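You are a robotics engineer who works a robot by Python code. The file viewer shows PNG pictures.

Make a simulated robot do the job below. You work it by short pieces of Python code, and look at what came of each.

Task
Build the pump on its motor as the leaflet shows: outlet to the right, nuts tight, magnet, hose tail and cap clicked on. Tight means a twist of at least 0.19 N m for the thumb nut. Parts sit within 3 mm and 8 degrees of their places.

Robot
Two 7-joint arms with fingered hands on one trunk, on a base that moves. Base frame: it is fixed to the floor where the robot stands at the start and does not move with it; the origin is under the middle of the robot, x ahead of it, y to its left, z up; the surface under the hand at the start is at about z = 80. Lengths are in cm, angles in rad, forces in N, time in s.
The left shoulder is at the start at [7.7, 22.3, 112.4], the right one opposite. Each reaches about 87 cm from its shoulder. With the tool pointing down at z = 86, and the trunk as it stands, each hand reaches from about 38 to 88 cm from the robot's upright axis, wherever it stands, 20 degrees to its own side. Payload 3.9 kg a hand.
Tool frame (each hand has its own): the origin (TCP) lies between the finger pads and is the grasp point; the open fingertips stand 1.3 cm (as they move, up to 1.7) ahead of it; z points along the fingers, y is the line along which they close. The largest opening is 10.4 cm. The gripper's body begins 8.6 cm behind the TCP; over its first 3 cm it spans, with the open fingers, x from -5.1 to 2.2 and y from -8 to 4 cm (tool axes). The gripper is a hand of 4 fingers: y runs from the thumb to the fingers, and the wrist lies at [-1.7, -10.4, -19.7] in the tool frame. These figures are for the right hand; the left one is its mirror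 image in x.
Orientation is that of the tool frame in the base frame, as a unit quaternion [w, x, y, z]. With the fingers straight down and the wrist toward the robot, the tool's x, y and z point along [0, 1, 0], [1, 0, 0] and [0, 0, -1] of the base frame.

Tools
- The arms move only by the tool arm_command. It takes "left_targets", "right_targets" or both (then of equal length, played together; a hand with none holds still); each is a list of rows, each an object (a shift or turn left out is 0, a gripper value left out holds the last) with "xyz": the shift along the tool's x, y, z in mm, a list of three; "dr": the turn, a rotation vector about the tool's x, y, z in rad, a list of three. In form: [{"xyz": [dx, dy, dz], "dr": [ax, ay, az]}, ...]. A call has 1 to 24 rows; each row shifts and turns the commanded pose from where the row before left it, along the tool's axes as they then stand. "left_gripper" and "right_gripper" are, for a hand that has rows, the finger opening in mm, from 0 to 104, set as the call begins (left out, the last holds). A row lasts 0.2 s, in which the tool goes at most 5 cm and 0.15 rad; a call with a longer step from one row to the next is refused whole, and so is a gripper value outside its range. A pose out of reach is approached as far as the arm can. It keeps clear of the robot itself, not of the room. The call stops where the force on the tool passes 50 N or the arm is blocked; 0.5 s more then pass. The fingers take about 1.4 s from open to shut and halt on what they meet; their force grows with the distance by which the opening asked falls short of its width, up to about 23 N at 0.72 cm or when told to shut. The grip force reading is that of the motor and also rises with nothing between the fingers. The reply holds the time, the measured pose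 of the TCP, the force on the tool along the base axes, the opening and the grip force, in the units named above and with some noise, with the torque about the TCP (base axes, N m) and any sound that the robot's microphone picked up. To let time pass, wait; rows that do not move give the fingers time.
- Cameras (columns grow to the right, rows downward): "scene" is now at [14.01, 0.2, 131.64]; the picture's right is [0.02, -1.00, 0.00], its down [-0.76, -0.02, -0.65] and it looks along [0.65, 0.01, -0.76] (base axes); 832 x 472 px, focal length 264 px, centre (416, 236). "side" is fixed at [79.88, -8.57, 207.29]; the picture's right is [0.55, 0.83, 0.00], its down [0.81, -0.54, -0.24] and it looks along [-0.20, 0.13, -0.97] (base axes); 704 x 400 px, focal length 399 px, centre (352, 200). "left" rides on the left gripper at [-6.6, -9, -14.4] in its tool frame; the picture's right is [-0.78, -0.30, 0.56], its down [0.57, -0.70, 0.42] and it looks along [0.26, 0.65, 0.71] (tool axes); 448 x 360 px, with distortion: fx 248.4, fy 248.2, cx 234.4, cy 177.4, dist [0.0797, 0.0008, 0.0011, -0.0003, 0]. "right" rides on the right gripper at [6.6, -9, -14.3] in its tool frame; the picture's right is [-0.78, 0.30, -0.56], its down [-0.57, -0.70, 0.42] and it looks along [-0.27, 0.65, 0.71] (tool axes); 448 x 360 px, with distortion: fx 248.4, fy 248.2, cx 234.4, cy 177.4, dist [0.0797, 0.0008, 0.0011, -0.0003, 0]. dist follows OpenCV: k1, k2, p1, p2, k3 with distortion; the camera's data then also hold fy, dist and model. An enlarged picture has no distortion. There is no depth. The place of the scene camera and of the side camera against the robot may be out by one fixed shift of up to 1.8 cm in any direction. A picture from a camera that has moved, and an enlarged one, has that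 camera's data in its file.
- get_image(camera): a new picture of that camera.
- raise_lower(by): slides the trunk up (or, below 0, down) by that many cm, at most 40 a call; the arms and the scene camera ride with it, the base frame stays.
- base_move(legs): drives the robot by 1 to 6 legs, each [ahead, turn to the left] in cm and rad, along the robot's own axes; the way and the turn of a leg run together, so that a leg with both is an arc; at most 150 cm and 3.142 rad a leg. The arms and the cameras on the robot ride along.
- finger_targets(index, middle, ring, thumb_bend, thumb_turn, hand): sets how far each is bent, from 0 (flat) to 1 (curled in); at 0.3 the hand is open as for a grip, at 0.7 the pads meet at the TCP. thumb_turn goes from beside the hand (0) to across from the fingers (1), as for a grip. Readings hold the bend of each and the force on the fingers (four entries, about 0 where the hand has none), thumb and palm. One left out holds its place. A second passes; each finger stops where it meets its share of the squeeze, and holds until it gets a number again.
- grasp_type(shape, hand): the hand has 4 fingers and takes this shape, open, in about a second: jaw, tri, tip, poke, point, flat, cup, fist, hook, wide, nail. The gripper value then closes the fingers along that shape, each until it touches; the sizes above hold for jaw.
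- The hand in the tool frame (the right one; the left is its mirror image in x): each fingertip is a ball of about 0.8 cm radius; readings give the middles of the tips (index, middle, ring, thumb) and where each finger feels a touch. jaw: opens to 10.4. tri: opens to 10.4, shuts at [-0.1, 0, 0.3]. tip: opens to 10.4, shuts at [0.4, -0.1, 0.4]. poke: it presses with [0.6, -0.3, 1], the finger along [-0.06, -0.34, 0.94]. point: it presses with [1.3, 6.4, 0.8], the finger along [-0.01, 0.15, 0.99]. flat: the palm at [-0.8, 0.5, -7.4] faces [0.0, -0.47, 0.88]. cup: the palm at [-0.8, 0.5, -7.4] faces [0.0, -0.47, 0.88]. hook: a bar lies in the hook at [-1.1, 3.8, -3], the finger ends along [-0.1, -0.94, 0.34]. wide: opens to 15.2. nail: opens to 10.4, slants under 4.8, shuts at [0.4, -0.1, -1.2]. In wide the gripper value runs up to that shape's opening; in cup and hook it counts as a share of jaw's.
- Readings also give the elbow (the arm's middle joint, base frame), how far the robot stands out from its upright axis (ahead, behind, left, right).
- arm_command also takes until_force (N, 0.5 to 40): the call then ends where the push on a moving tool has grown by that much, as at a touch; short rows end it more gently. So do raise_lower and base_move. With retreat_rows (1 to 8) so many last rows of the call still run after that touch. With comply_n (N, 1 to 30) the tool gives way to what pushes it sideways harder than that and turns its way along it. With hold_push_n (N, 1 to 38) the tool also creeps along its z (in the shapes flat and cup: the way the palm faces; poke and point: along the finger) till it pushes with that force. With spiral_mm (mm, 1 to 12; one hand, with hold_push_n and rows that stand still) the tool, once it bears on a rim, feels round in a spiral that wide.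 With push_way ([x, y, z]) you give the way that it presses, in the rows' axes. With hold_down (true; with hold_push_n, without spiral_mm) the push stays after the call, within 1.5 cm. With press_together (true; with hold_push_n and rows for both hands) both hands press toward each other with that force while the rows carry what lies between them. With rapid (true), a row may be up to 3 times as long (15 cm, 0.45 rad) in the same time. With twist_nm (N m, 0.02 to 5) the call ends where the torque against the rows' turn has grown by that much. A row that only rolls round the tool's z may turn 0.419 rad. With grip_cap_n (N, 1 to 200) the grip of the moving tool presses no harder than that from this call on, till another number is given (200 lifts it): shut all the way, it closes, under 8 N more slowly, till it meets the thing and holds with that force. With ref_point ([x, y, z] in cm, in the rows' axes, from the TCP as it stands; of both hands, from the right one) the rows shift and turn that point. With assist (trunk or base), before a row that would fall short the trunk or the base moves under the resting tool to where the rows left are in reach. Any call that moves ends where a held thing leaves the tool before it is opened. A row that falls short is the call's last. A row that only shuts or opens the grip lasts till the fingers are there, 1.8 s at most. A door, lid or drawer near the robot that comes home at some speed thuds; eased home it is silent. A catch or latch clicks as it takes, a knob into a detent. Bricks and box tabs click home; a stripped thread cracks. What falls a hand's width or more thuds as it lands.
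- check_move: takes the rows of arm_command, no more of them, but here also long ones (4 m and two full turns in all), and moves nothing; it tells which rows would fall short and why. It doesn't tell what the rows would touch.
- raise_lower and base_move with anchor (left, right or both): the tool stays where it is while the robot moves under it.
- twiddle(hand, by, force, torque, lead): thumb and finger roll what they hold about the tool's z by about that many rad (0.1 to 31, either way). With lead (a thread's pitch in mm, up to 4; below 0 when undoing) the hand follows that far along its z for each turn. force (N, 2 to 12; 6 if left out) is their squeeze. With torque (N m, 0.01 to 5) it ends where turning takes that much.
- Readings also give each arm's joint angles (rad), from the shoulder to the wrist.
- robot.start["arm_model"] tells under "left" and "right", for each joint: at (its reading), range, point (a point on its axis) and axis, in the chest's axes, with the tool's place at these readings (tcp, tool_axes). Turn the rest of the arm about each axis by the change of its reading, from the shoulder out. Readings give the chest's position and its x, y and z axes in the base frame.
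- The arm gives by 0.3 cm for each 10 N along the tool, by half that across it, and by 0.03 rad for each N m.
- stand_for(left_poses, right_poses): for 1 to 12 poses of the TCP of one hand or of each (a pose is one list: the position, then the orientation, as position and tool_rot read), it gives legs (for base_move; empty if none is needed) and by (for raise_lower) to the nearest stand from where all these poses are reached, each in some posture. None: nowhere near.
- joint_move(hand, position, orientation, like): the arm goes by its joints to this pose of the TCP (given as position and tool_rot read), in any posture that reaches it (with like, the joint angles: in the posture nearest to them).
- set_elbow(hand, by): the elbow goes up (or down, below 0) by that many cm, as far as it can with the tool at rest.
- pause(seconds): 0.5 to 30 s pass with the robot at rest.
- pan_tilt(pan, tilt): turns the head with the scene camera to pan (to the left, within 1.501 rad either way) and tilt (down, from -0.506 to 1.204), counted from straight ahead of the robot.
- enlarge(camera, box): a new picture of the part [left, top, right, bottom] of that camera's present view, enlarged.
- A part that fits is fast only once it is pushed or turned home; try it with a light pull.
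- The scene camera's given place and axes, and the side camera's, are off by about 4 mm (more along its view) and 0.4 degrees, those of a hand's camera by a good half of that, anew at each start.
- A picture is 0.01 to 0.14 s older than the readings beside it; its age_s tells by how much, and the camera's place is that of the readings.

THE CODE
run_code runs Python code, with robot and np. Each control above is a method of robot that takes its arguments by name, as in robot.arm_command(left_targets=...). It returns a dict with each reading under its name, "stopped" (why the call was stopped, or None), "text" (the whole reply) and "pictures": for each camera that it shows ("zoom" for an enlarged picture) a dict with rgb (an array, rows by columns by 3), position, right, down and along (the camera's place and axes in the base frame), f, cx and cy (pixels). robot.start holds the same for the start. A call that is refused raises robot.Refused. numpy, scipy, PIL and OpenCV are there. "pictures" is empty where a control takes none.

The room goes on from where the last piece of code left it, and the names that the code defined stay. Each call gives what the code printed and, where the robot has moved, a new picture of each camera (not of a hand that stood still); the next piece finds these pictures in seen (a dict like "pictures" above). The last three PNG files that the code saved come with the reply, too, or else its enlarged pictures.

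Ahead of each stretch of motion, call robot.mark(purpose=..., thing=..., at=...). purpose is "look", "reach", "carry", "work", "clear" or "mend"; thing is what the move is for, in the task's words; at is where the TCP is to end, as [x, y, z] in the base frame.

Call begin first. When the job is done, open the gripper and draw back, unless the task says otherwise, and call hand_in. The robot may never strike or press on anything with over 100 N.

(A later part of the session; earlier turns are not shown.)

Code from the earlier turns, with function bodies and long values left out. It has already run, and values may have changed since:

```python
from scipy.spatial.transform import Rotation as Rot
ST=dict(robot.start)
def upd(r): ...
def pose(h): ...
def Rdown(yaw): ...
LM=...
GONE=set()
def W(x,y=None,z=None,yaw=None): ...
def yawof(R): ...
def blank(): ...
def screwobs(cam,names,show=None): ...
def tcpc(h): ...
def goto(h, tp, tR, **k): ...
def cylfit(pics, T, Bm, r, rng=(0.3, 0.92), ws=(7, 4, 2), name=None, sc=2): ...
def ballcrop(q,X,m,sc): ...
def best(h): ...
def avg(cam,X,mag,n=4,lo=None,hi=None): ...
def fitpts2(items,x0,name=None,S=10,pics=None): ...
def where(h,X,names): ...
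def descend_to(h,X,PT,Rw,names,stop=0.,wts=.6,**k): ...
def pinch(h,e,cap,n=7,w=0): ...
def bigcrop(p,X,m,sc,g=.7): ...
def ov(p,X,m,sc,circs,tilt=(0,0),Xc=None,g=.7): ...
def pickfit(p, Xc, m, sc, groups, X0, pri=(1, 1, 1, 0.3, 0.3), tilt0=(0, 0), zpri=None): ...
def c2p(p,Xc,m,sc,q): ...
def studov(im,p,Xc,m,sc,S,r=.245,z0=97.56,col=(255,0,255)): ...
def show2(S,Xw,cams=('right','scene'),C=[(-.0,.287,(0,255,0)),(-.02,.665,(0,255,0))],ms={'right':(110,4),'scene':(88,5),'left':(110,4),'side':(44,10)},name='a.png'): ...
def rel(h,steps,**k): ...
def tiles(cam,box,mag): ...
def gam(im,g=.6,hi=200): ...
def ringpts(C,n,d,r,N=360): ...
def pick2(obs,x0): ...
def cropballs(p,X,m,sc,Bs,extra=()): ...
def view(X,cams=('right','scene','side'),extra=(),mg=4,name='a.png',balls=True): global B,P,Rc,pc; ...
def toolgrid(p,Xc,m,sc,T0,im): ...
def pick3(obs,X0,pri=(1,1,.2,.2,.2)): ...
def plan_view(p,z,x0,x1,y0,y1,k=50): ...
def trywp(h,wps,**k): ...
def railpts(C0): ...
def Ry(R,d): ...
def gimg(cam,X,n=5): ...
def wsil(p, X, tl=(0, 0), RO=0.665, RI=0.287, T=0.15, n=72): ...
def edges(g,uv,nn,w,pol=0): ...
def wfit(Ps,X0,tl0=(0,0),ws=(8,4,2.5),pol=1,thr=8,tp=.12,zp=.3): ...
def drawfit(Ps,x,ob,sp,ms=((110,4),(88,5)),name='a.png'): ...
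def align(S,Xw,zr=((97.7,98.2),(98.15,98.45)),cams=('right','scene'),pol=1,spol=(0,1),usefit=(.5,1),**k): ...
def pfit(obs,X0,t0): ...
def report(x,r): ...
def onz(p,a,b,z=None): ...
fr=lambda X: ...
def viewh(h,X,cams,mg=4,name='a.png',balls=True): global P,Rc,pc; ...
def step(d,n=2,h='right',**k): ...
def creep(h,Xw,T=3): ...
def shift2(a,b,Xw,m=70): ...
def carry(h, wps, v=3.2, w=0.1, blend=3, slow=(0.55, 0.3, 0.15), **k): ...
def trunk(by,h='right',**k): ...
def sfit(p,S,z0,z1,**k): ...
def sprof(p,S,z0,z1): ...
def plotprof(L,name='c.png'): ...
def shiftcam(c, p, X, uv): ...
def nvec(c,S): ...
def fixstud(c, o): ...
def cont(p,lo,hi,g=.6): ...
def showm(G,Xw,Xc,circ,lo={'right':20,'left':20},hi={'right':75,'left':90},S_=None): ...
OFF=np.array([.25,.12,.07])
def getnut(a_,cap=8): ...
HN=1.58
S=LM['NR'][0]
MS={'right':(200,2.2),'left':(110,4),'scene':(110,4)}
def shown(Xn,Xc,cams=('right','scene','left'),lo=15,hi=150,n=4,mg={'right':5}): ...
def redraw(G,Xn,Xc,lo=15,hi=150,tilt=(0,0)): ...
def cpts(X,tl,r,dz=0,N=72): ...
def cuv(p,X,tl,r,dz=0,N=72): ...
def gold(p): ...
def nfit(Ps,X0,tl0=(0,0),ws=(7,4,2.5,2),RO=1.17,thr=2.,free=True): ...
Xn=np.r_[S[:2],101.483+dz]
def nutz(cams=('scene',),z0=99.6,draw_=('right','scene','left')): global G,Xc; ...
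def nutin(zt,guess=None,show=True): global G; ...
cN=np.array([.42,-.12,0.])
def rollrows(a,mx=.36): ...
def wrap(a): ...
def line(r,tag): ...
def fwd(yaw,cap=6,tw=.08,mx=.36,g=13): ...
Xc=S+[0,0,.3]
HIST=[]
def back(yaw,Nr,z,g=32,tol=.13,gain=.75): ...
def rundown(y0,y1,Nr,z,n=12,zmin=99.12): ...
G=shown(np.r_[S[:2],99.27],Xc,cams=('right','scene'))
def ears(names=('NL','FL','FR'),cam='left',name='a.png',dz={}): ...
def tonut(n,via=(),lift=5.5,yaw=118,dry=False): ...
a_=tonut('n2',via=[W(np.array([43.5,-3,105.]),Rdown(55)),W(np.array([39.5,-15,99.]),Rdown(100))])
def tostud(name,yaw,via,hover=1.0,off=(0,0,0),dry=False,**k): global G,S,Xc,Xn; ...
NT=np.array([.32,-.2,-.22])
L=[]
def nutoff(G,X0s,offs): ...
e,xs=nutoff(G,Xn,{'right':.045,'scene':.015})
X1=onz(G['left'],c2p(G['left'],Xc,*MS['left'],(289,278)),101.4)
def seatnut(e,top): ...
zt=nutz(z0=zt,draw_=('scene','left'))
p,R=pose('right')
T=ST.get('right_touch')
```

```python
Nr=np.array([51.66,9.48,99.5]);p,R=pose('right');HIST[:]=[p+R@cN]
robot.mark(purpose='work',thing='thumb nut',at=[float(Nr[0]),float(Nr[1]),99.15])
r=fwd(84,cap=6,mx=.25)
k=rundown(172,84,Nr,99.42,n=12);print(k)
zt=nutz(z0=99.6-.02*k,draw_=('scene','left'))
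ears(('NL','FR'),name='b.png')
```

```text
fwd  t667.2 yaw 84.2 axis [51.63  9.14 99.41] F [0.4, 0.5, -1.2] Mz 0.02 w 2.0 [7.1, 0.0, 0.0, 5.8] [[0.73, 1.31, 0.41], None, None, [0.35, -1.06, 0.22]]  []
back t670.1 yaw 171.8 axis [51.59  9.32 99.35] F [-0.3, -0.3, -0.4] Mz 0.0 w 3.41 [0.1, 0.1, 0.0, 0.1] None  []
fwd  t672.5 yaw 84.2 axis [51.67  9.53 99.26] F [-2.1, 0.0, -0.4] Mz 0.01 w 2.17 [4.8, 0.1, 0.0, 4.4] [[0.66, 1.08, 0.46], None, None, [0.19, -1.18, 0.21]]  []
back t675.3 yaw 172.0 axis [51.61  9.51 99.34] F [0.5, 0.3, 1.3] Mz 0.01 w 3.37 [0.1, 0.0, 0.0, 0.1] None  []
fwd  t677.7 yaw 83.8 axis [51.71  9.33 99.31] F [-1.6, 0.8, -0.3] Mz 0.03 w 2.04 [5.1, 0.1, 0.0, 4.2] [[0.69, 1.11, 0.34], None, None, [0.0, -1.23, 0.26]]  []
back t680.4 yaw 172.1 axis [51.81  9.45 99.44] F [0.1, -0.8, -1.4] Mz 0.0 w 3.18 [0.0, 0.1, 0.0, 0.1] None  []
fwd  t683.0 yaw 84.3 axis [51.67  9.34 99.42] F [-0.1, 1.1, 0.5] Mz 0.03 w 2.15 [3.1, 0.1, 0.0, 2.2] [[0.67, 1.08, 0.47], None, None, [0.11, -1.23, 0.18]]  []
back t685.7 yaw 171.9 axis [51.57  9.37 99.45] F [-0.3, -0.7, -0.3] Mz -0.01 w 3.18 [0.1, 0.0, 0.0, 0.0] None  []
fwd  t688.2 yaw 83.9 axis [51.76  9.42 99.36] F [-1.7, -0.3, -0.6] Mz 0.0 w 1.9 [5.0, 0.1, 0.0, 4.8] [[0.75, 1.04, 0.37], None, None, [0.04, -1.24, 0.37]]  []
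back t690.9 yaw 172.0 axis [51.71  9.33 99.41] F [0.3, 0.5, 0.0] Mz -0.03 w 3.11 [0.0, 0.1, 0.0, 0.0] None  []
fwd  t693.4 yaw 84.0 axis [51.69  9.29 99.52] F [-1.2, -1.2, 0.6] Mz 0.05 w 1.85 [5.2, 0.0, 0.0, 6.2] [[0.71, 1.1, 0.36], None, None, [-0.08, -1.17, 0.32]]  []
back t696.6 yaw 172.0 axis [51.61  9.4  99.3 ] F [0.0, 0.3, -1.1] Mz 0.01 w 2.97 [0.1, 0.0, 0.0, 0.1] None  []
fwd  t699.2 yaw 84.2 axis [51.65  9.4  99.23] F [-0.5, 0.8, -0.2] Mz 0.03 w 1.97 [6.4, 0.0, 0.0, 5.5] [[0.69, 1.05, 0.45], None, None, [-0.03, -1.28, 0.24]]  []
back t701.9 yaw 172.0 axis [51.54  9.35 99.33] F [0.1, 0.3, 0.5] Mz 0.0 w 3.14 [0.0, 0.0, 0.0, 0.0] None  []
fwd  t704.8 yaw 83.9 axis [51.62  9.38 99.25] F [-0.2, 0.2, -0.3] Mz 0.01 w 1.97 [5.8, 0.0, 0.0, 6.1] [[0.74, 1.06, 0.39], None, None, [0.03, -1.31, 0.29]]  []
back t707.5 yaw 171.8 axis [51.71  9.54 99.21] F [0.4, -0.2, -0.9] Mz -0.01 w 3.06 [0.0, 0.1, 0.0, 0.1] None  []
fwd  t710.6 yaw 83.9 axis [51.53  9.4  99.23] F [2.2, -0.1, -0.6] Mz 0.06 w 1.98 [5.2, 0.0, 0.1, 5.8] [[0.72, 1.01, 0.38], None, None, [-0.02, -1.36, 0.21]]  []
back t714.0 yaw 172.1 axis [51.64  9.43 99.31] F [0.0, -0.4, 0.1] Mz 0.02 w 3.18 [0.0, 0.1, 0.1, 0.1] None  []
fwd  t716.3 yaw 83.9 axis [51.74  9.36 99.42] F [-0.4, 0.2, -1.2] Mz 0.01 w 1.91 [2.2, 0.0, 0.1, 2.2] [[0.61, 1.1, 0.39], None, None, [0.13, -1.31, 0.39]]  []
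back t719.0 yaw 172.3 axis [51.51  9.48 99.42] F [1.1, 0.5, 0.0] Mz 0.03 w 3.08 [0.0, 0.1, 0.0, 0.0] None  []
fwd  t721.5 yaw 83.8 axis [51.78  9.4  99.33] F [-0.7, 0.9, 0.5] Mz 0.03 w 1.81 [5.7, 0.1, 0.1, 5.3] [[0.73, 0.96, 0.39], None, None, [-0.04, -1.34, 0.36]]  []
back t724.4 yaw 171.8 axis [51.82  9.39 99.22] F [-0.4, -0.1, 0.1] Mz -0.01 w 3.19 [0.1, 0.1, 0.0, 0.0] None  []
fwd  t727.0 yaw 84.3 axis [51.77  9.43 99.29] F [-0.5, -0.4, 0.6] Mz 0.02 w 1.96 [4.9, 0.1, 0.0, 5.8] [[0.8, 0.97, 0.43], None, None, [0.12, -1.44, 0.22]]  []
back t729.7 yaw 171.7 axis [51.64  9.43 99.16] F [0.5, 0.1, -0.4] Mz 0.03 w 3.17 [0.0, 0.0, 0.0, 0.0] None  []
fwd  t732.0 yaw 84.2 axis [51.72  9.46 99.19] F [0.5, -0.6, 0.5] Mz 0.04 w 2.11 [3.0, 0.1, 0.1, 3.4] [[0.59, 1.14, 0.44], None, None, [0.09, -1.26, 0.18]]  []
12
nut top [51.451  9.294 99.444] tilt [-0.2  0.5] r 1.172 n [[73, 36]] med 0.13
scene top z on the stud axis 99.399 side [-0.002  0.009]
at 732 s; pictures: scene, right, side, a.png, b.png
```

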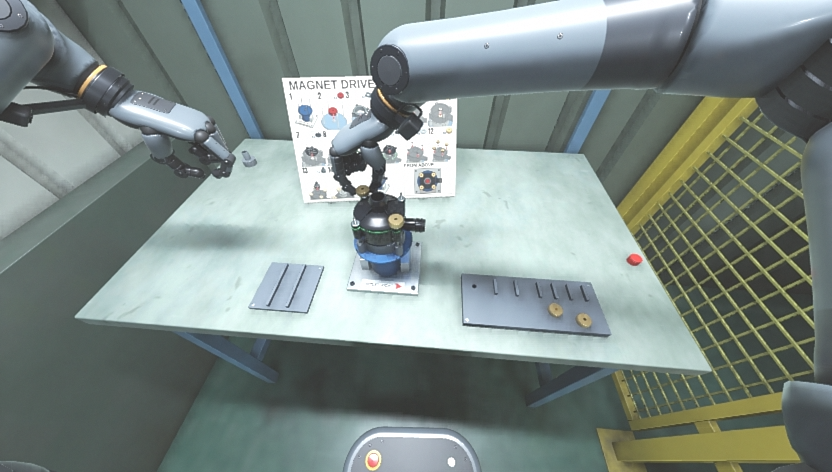

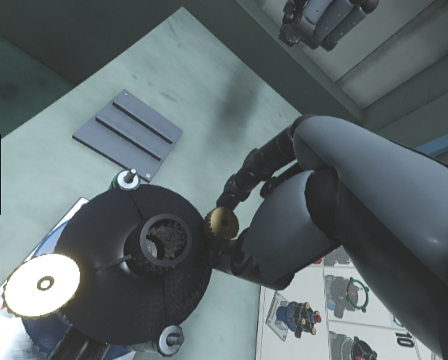

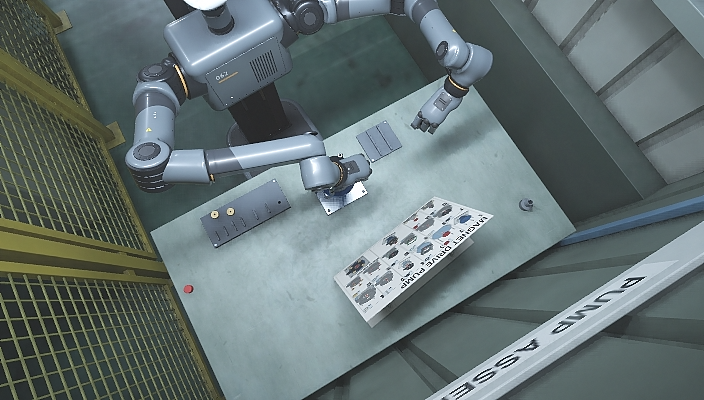

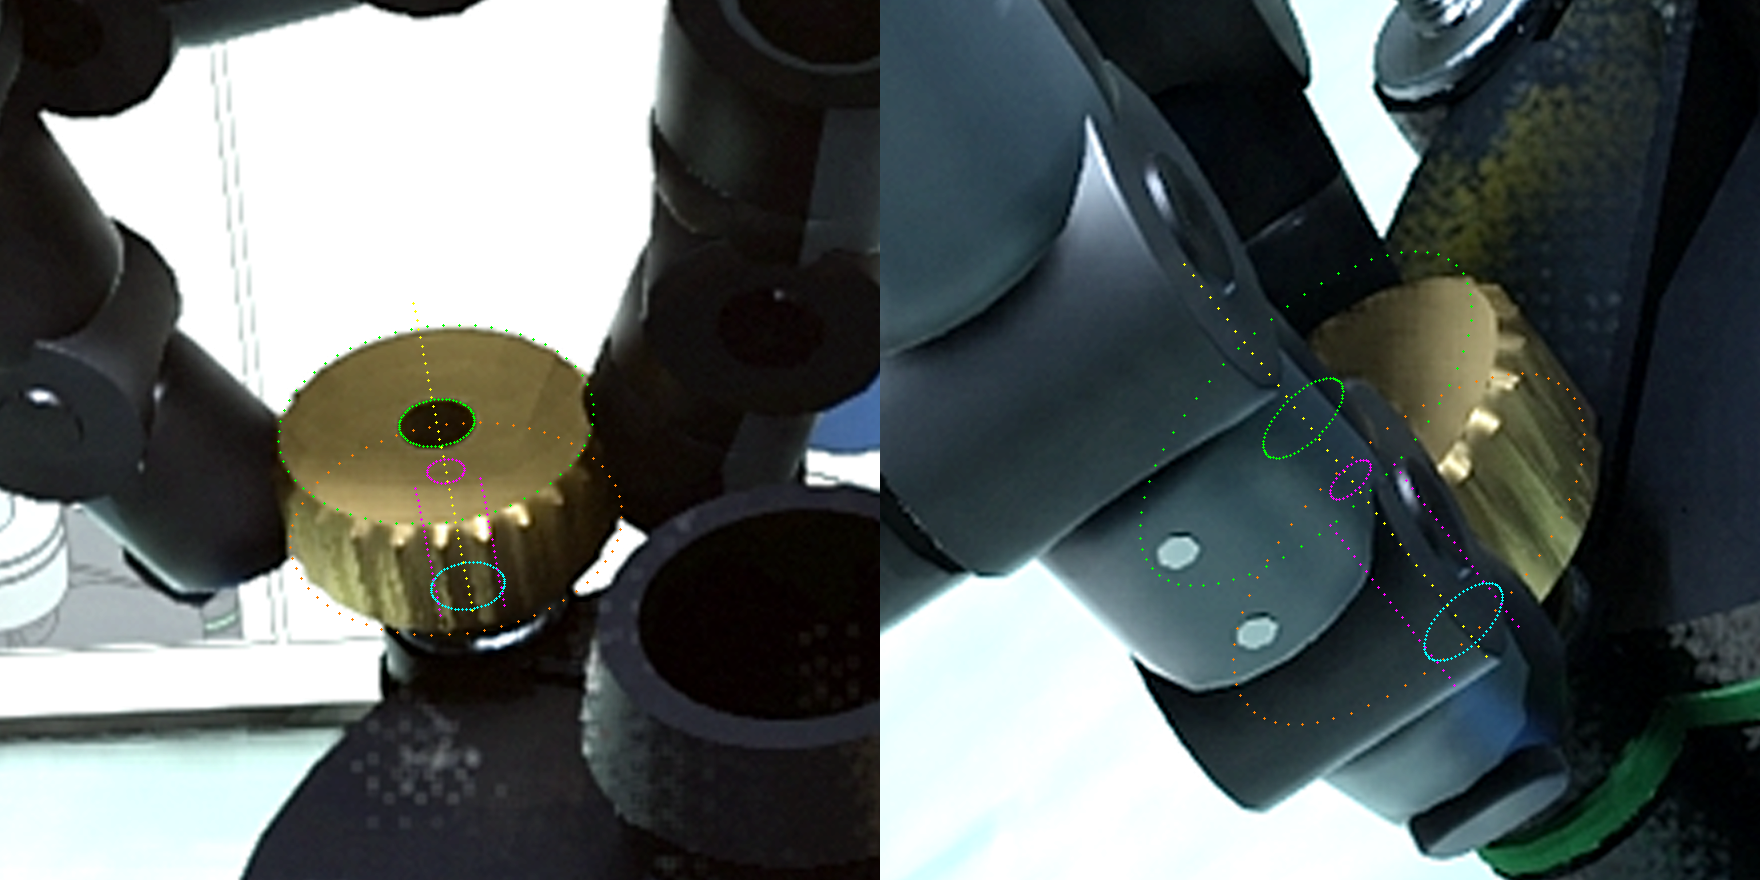

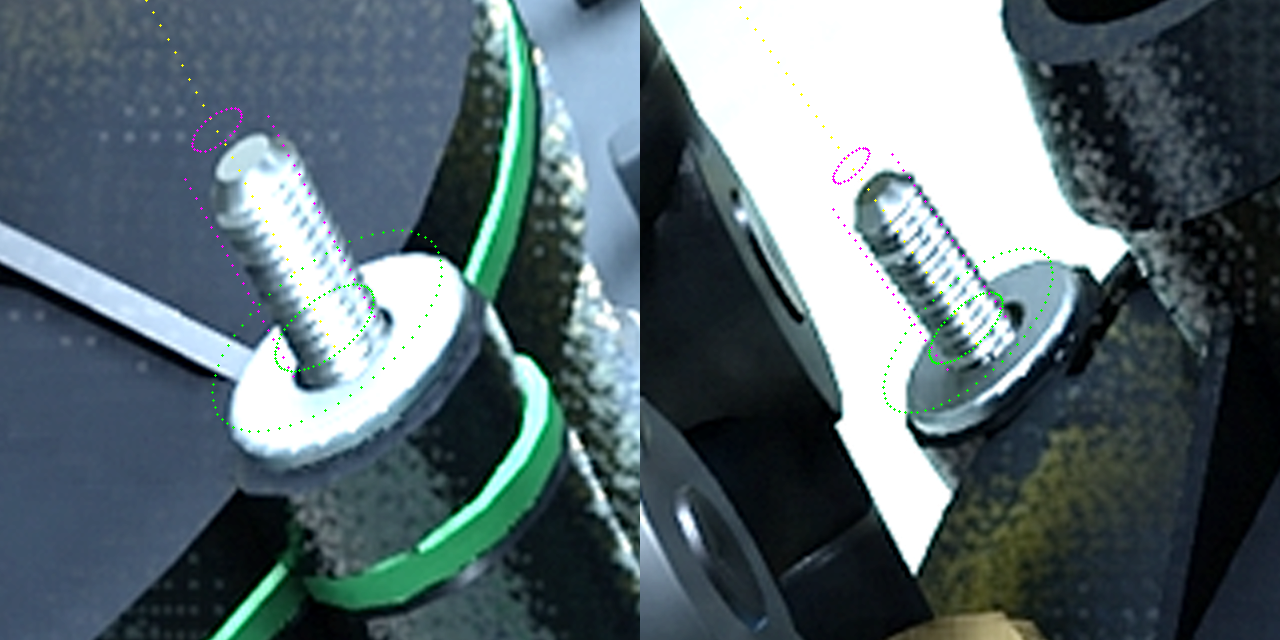

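```python
def rundown(y0,y1,Nr,z,n=12,zmin=99.12,cap=8,lim=.085,g=31):
    for i in range(n):
        zz=max(zmin,z-i*.075*abs(wrap(y0-y1))/360)
        r=back(y0,Nr,zz,g=g)
        if r['stopped'] or max(ST['right_finger forces'])>1.5: print('contact on the back stroke');return i
        r=fwd(y1,cap=cap,tw=.1,g=10)
        if r['stopped'] or abs(ST['right_moment'][2])>lim or max(ST['right_finger forces'][1:3])>1 or np.linalg.norm(ST['right_wrist_force'])>8: return i+1
    return n
Nr=np.array([51.65,9.42,99.5])
k=rundown(172,84,Nr,99.24,n=7);print(k)
zt=nutz(z0=99.4-.02*k,draw_=('scene','left'))
ears(('NL','FR'),name='b.png')
```

```text
back t734.7 yaw 171.8 axis [51.67  9.34 99.11] F [0.6, -0.6, 0.0] Mz 0.06 w 3.23 [0.0, 0.0, 0.0, 0.0] None  []
fwd  t736.9 yaw 84.3 axis [51.61  9.42 99.26] F [0.4, -1.5, -0.1] Mz 0.02 w 1.91 [6.2, 0.0, 0.0, 7.4] [[0.66, 1.11, 0.38], None, None, [0.03, -1.2, 0.28]]  []
back t739.6 yaw 172.1 axis [51.6   9.59 99.25] F [-0.1, 0.3, -0.3] Mz 0.0 w 3.02 [0.0, 0.0, 0.0, 0.0] None  []
fwd  t742.7 yaw 83.9 axis [51.63  9.6  99.16] F [1.4, -1.7, 0.0] Mz 0.02 w 2.2 [2.3, 0.0, 0.0, 3.9] [[0.7, 1.0, 0.43], None, None, [0.07, -1.27, 0.23]]  []
back t745.5 yaw 172.0 axis [51.63  9.62 99.29] F [-0.4, -0.1, -0.5] Mz 0.01 w 3.21 [0.0, 0.0, 0.0, 0.0] None  []
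fwd  t748.0 yaw 83.7 axis [51.7   9.41 99.24] F [3.4, -0.6, 0.3] Mz 0.05 w 2.01 [6.5, 0.1, 0.0, 8.0] [[0.78, 1.03, 0.43], None, None, [0.14, -1.36, 0.25]]  []
back t750.9 yaw 172.0 axis [51.57  9.34 99.24] F [0.1, -0.3, 0.0] Mz -0.01 w 3.11 [0.0, 0.0, 0.1, 0.0] None  []
fwd  t753.6 yaw 84.2 axis [51.67  9.47 99.17] F [-0.1, -0.9, 0.6] Mz 0.03 w 2.36 [3.1, 0.0, 0.0, 3.1] [[0.67, 1.11, 0.38], None, None, [0.36, -1.32, 0.24]]  []
back t756.0 yaw 171.9 axis [51.53  9.35 99.29] F [-0.2, 0.4, 0.2] Mz -0.01 w 3.29 [0.0, 0.0, 0.0, 0.0] None  []
fwd  t758.2 yaw 84.3 axis [51.49  9.49 99.07] F [1.5, -1.7, 0.0] Mz 0.07 w 2.16 [6.1, 0.0, 0.0, 7.2] [[0.66, 0.98, 0.35], None, None, [-0.01, -1.28, 0.18]]  []
back t760.7 yaw 171.7 axis [51.61  9.51 99.2 ] F [0.4, 1.0, 0.3] Mz 0.03 w 3.07 [0.0, 0.1, 0.1, 0.0] None  []
fwd  t763.3 yaw 84.3 axis [51.63  9.42 99.11] F [-1.5, -0.1, 0.4] Mz 0.0 w 1.83 [8.2, 0.1, 0.1, 8.1] [[0.69, 0.93, 0.4], None, None, [0.07, -1.33, 0.32]]  []
back t766.1 yaw 171.8 axis [51.62  9.43 99.15] F [-0.4, 1.0, 0.0] Mz 0.01 w 3.05 [0.0, 0.0, 0.0, 0.0] None  []
fwd  t768.6 yaw 84.0 axis [51.66  9.52 99.25] F [0.4, -1.3, -0.5] Mz 0.07 w 1.76 [5.3, 0.0, 0.0, 5.7] [[0.74, 1.07, 0.44], None, None, [-0.03, -1.32, 0.28]]  []
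7
nut top [51.496  9.307 99.291] tilt [-0.3  0.2] r 1.167 n [[72, 36]] med 0.3
scene top z on the stud axis 99.283 side [-0.002  0.009]
at 769 s; pictures: scene, right, side, a.png, b.png
```

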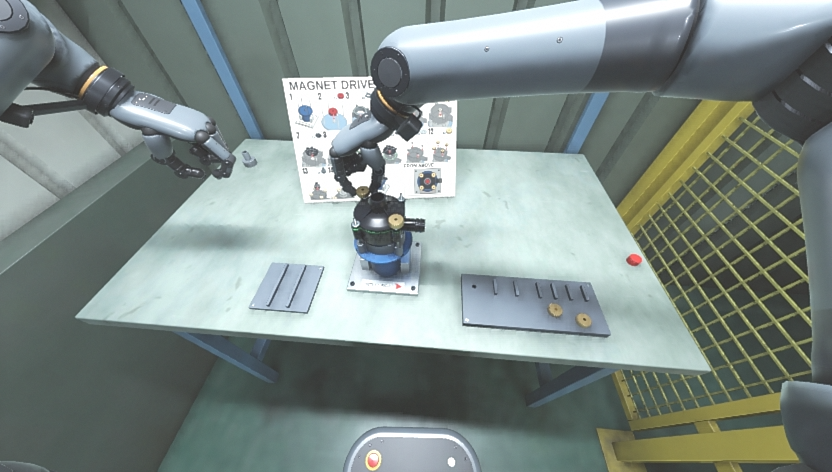

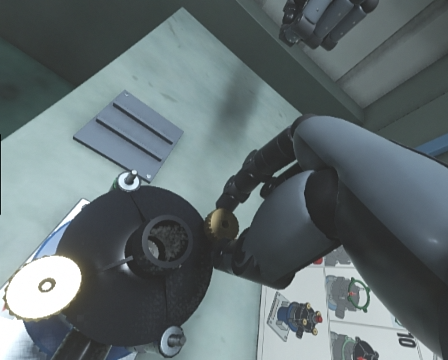

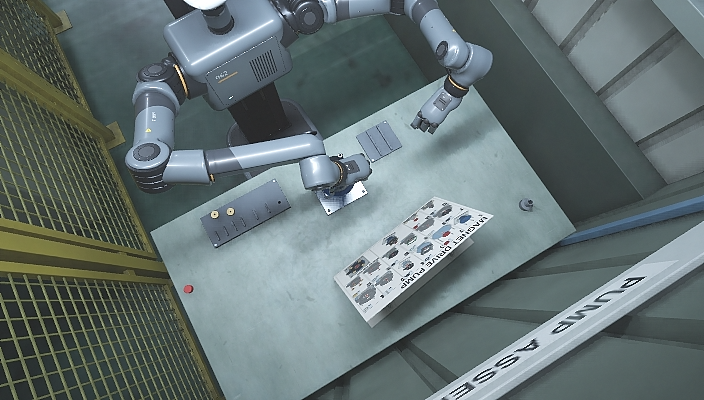

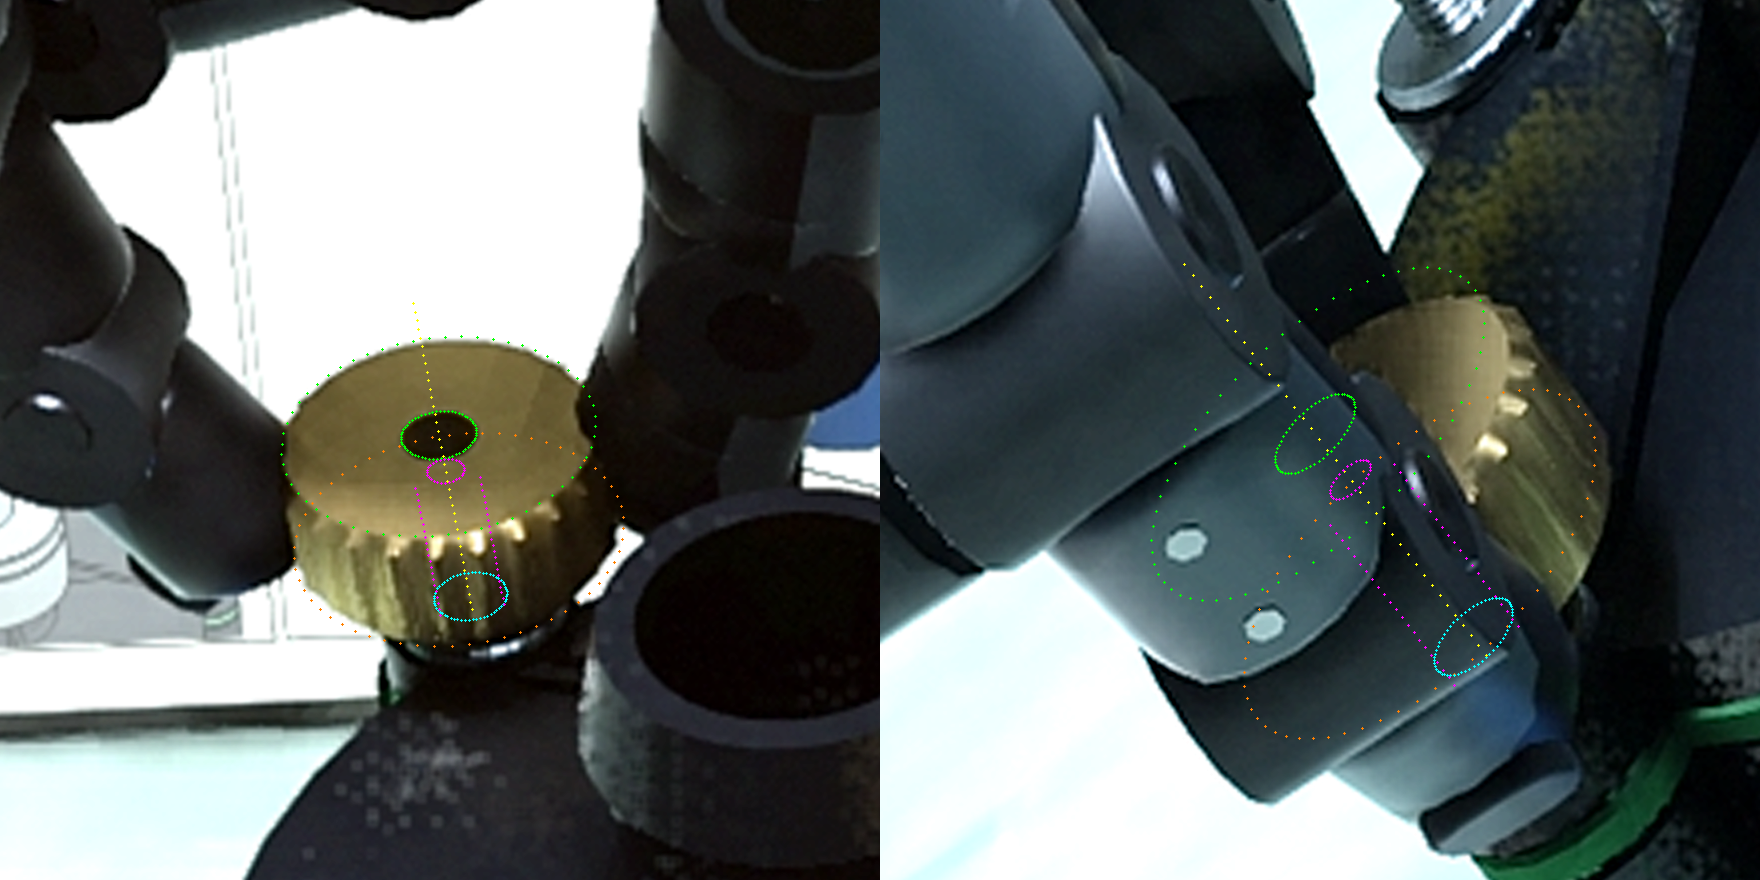

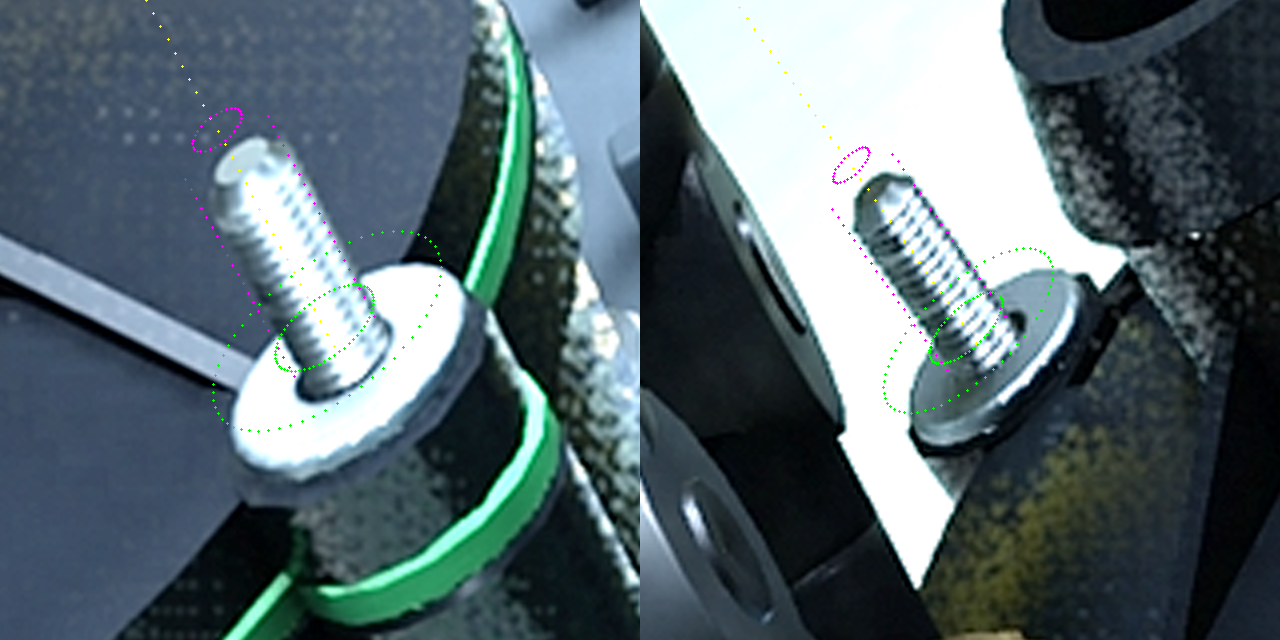

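```python
rr=robot.get_image(camera='side');print([k for k in rr.keys()])
def mz(n=12):
    v=[robot.get_image(camera='side').get('right_moment') for i in range(n)]
    return None if v[0] is None else (np.mean(v,0).round(3),np.std(v,0).round(3))
print(mz())
def tight(yaw,tw=.25,cap=18,st=.12):
    p,R=pose('right');a=np.radians(wrap(yawof(R)-yaw));n=int(np.ceil(a/st))
    rows=[{'xyz':[0,0,0]}]*2+[{'xyz':[0,0,0],'dr':[0,0,float(a/n)]}]*n
    r=upd(robot.arm_command(right_targets=rows,right_gripper=6.,grip_cap_n=cap,twist_nm=tw,ref_point=[float(x) for x in cN]));line(r,'tight');print('   ',r['stopped'],ST['right_moment'],mz());return r
r=back(172,Nr,99.14,g=31)
r=tight(84)
zt=nutz(z0=99.26,draw_=('scene','right'))
```

```text
['stopped', 'text', 'taken', 'pictures']
None
back t771.3 yaw 172.0 axis [51.72  9.44 99.21] F [-0.3, 0.3, -0.5] Mz 0.0 w 3.12 [0.0, 0.0, 0.0, 0.1] None  []
tight t775.1 yaw 84.2 axis [51.59  9.36 99.11] F [1.9, -0.1, 0.6] Mz 0.14 w 1.8 [16.6, 0.1, 0.0, 17.9] [[0.54, 1.09, 0.39], None, None, [-0.16, -1.24, 0.16]]  []
    None [0.04, -0.01, 0.14] None
nut top [51.507  9.321 99.266] tilt [-0.4  0.4] r 1.170 n [[61, 36]] med 0.14
scene top z on the stud axis 99.269 side [-0.005  0.019]
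at 775 s; pictures: scene, side, a.png
```

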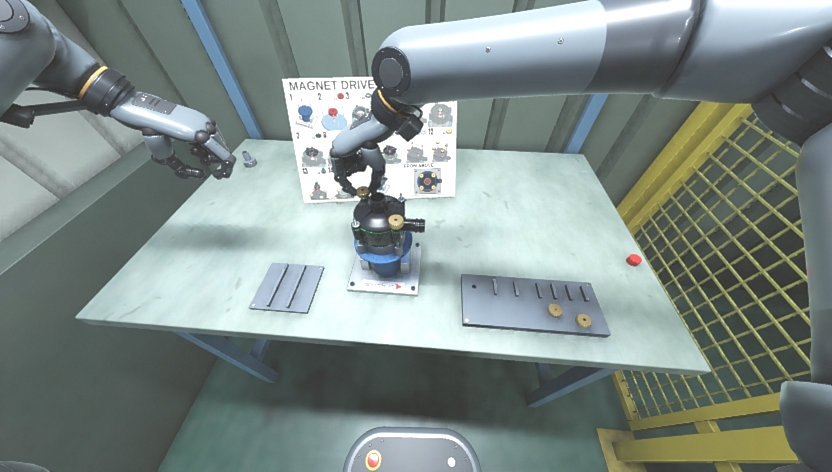

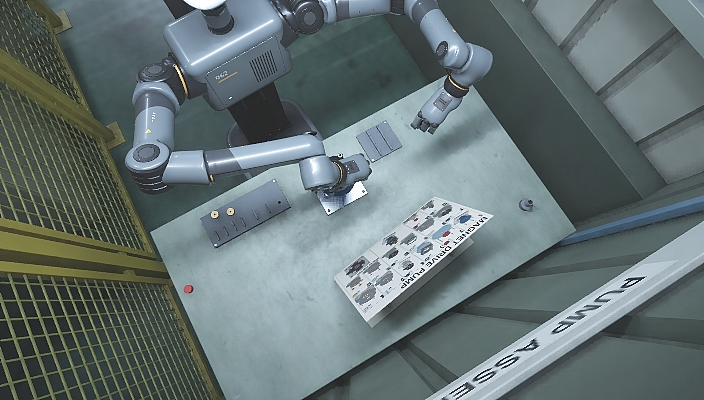

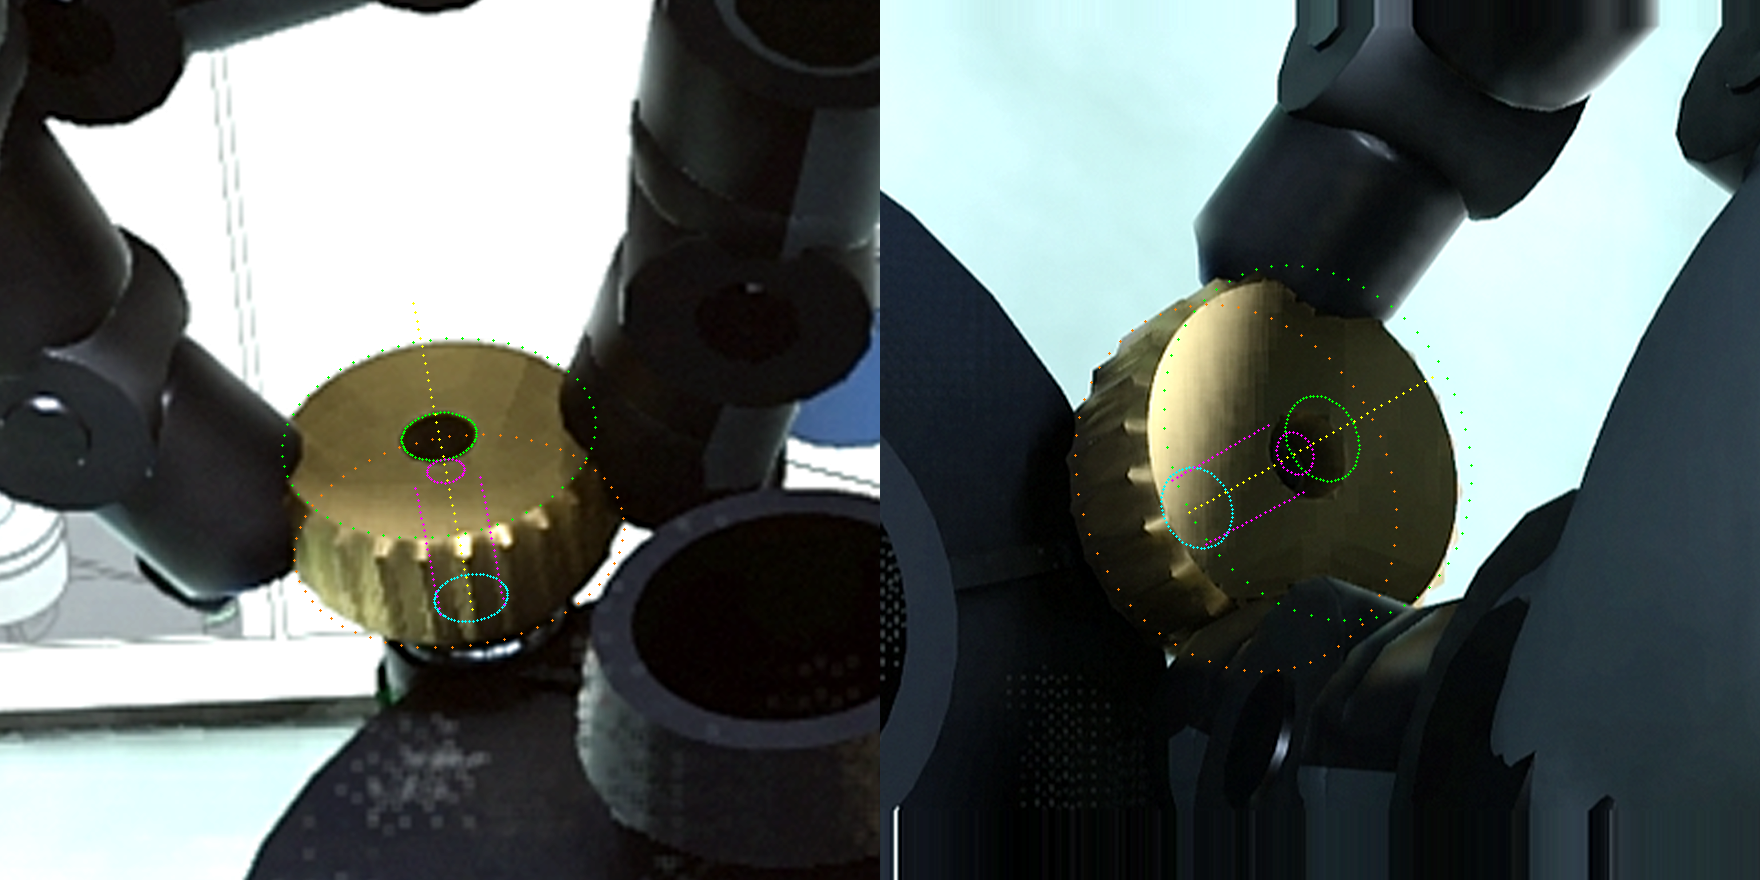

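```python
def tight(yaw,tw=.25,cap=20,st=.12):
    p,R=pose('right');a=np.radians(wrap(yawof(R)-yaw));n=int(np.ceil(a/st))
    rows=[{'xyz':[0,0,0]}]*2+[{'xyz':[0,0,0],'dr':[0,0,float(a/n)]}]*n
    r=upd(robot.arm_command(right_targets=rows,right_gripper=6.,grip_cap_n=cap,twist_nm=tw,ref_point=[float(x) for x in cN]));line(r,'tight');print('   ',r['stopped'],ST['right_moment']);return r
r=back(172,Nr,99.12,g=31)
r=tight(84)
zt=nutz(z0=99.25,draw_=('scene','right'))
```

```text
back t777.9 yaw 172.0 axis [51.59  9.51 99.28] F [-0.2, -0.1, 0.0] Mz 0.02 w 3.22 [0.0, 0.0, 0.0, 0.0] None  []
tight t783.3 yaw 108.2 axis [51.73  9.44 99.14] F [-0.4, 0.7, 0.4] Mz 0.24 w 1.84 [21.8, 0.0, 0.1, 21.9] [[0.64, 1.19, 0.36], None, None, [0.16, -1.35, 0.33]] stopped in row 12 (right hand): the torque grew by the amount asked; the commanded pose is []
    stopped in row 12 (right hand): the torque grew by the amount asked; the commanded pose is now the measured one [0.01, 0.03, 0.24]
nut top [51.528  9.317 99.244] tilt [-0.4  0.4] r 1.174 n [[62, 36]] med 0.37
scene top z on the stud axis 99.263 side [-0.003  0.01 ]
at 783 s; pictures: scene, right, side, a.png
```

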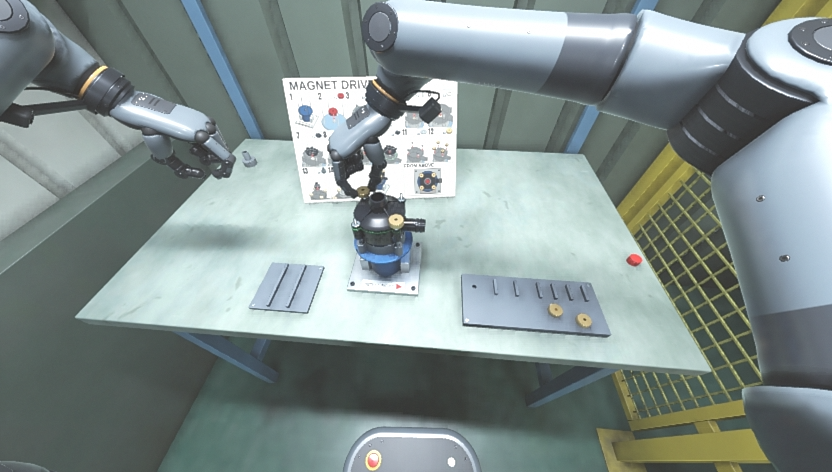

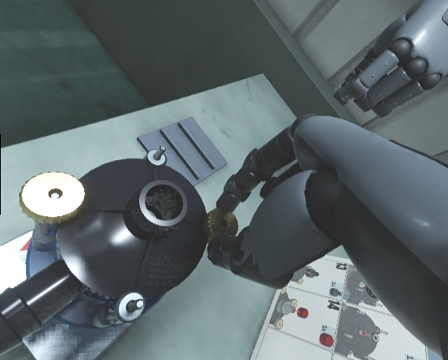

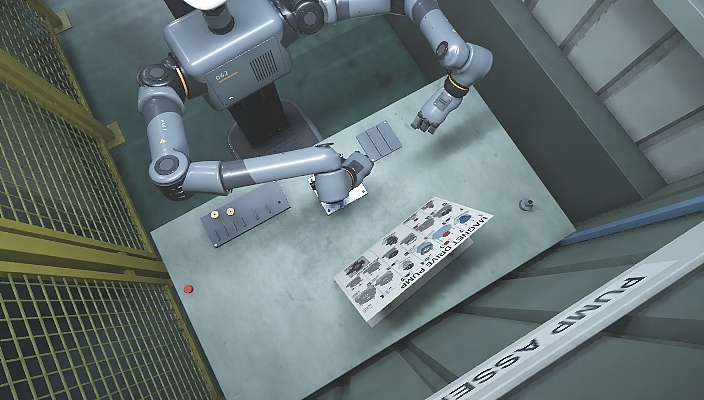

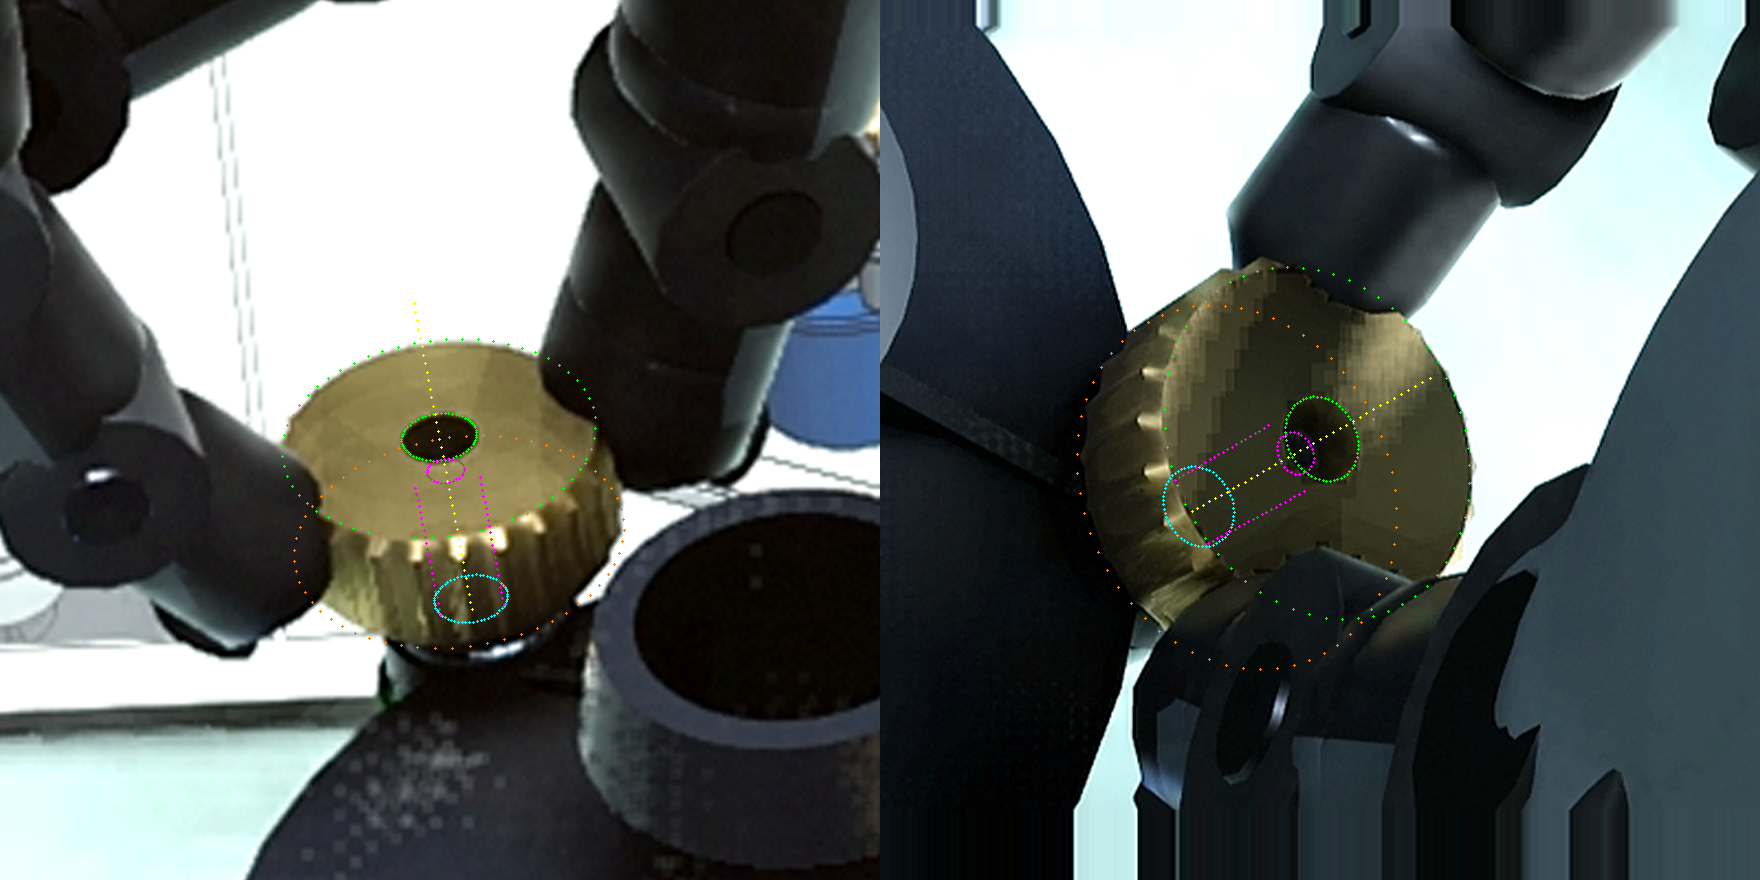

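```python
a_=tonut('n3',via=[W(np.array([49.,0,105.5]),Rdown(112)),W(np.array([40.,-20,99.]),Rdown(117))])
```

```text
16 every row is in reach
t 787.8 stopped None ["right joints allow a turn about the tool's z of: [0.873, -2.269]"] chest [-0.15, -0.05, 110.86]
right [ 36.89 -26.45  85.04] yaw 117.41 z-ax [-0.001  0.004] F [-0.4, -0.3, 0.2] M [0.0, -0.03, 0.02] w 3.23 gf 0.0 [0.0, 0.0, 0.0, 0.0, 0.0, 0.0]
   tips [[0.89, 2.33, 0.34], [-1.08, -0.37, -4.66], [-3.04, -0.7, -5.43], [-0.04, -2.43, 0.28]] bend [0.59, 0.93, 0.95, 0.58, 1.0] q [1.3, 1.76, -1.49, 2.22, 2.35, -1.16, -1.6] []
pnp ['n3', 'n4'] d [-0.06  -0.086  0.023] [-0.1  0.   0.4] res sig 0.33
in tool: cam [ 0.191 -0.417  1.724] read [ 0.468 -0.436  1.745]
at 788 s; pictures: scene, right, side, a.png
```

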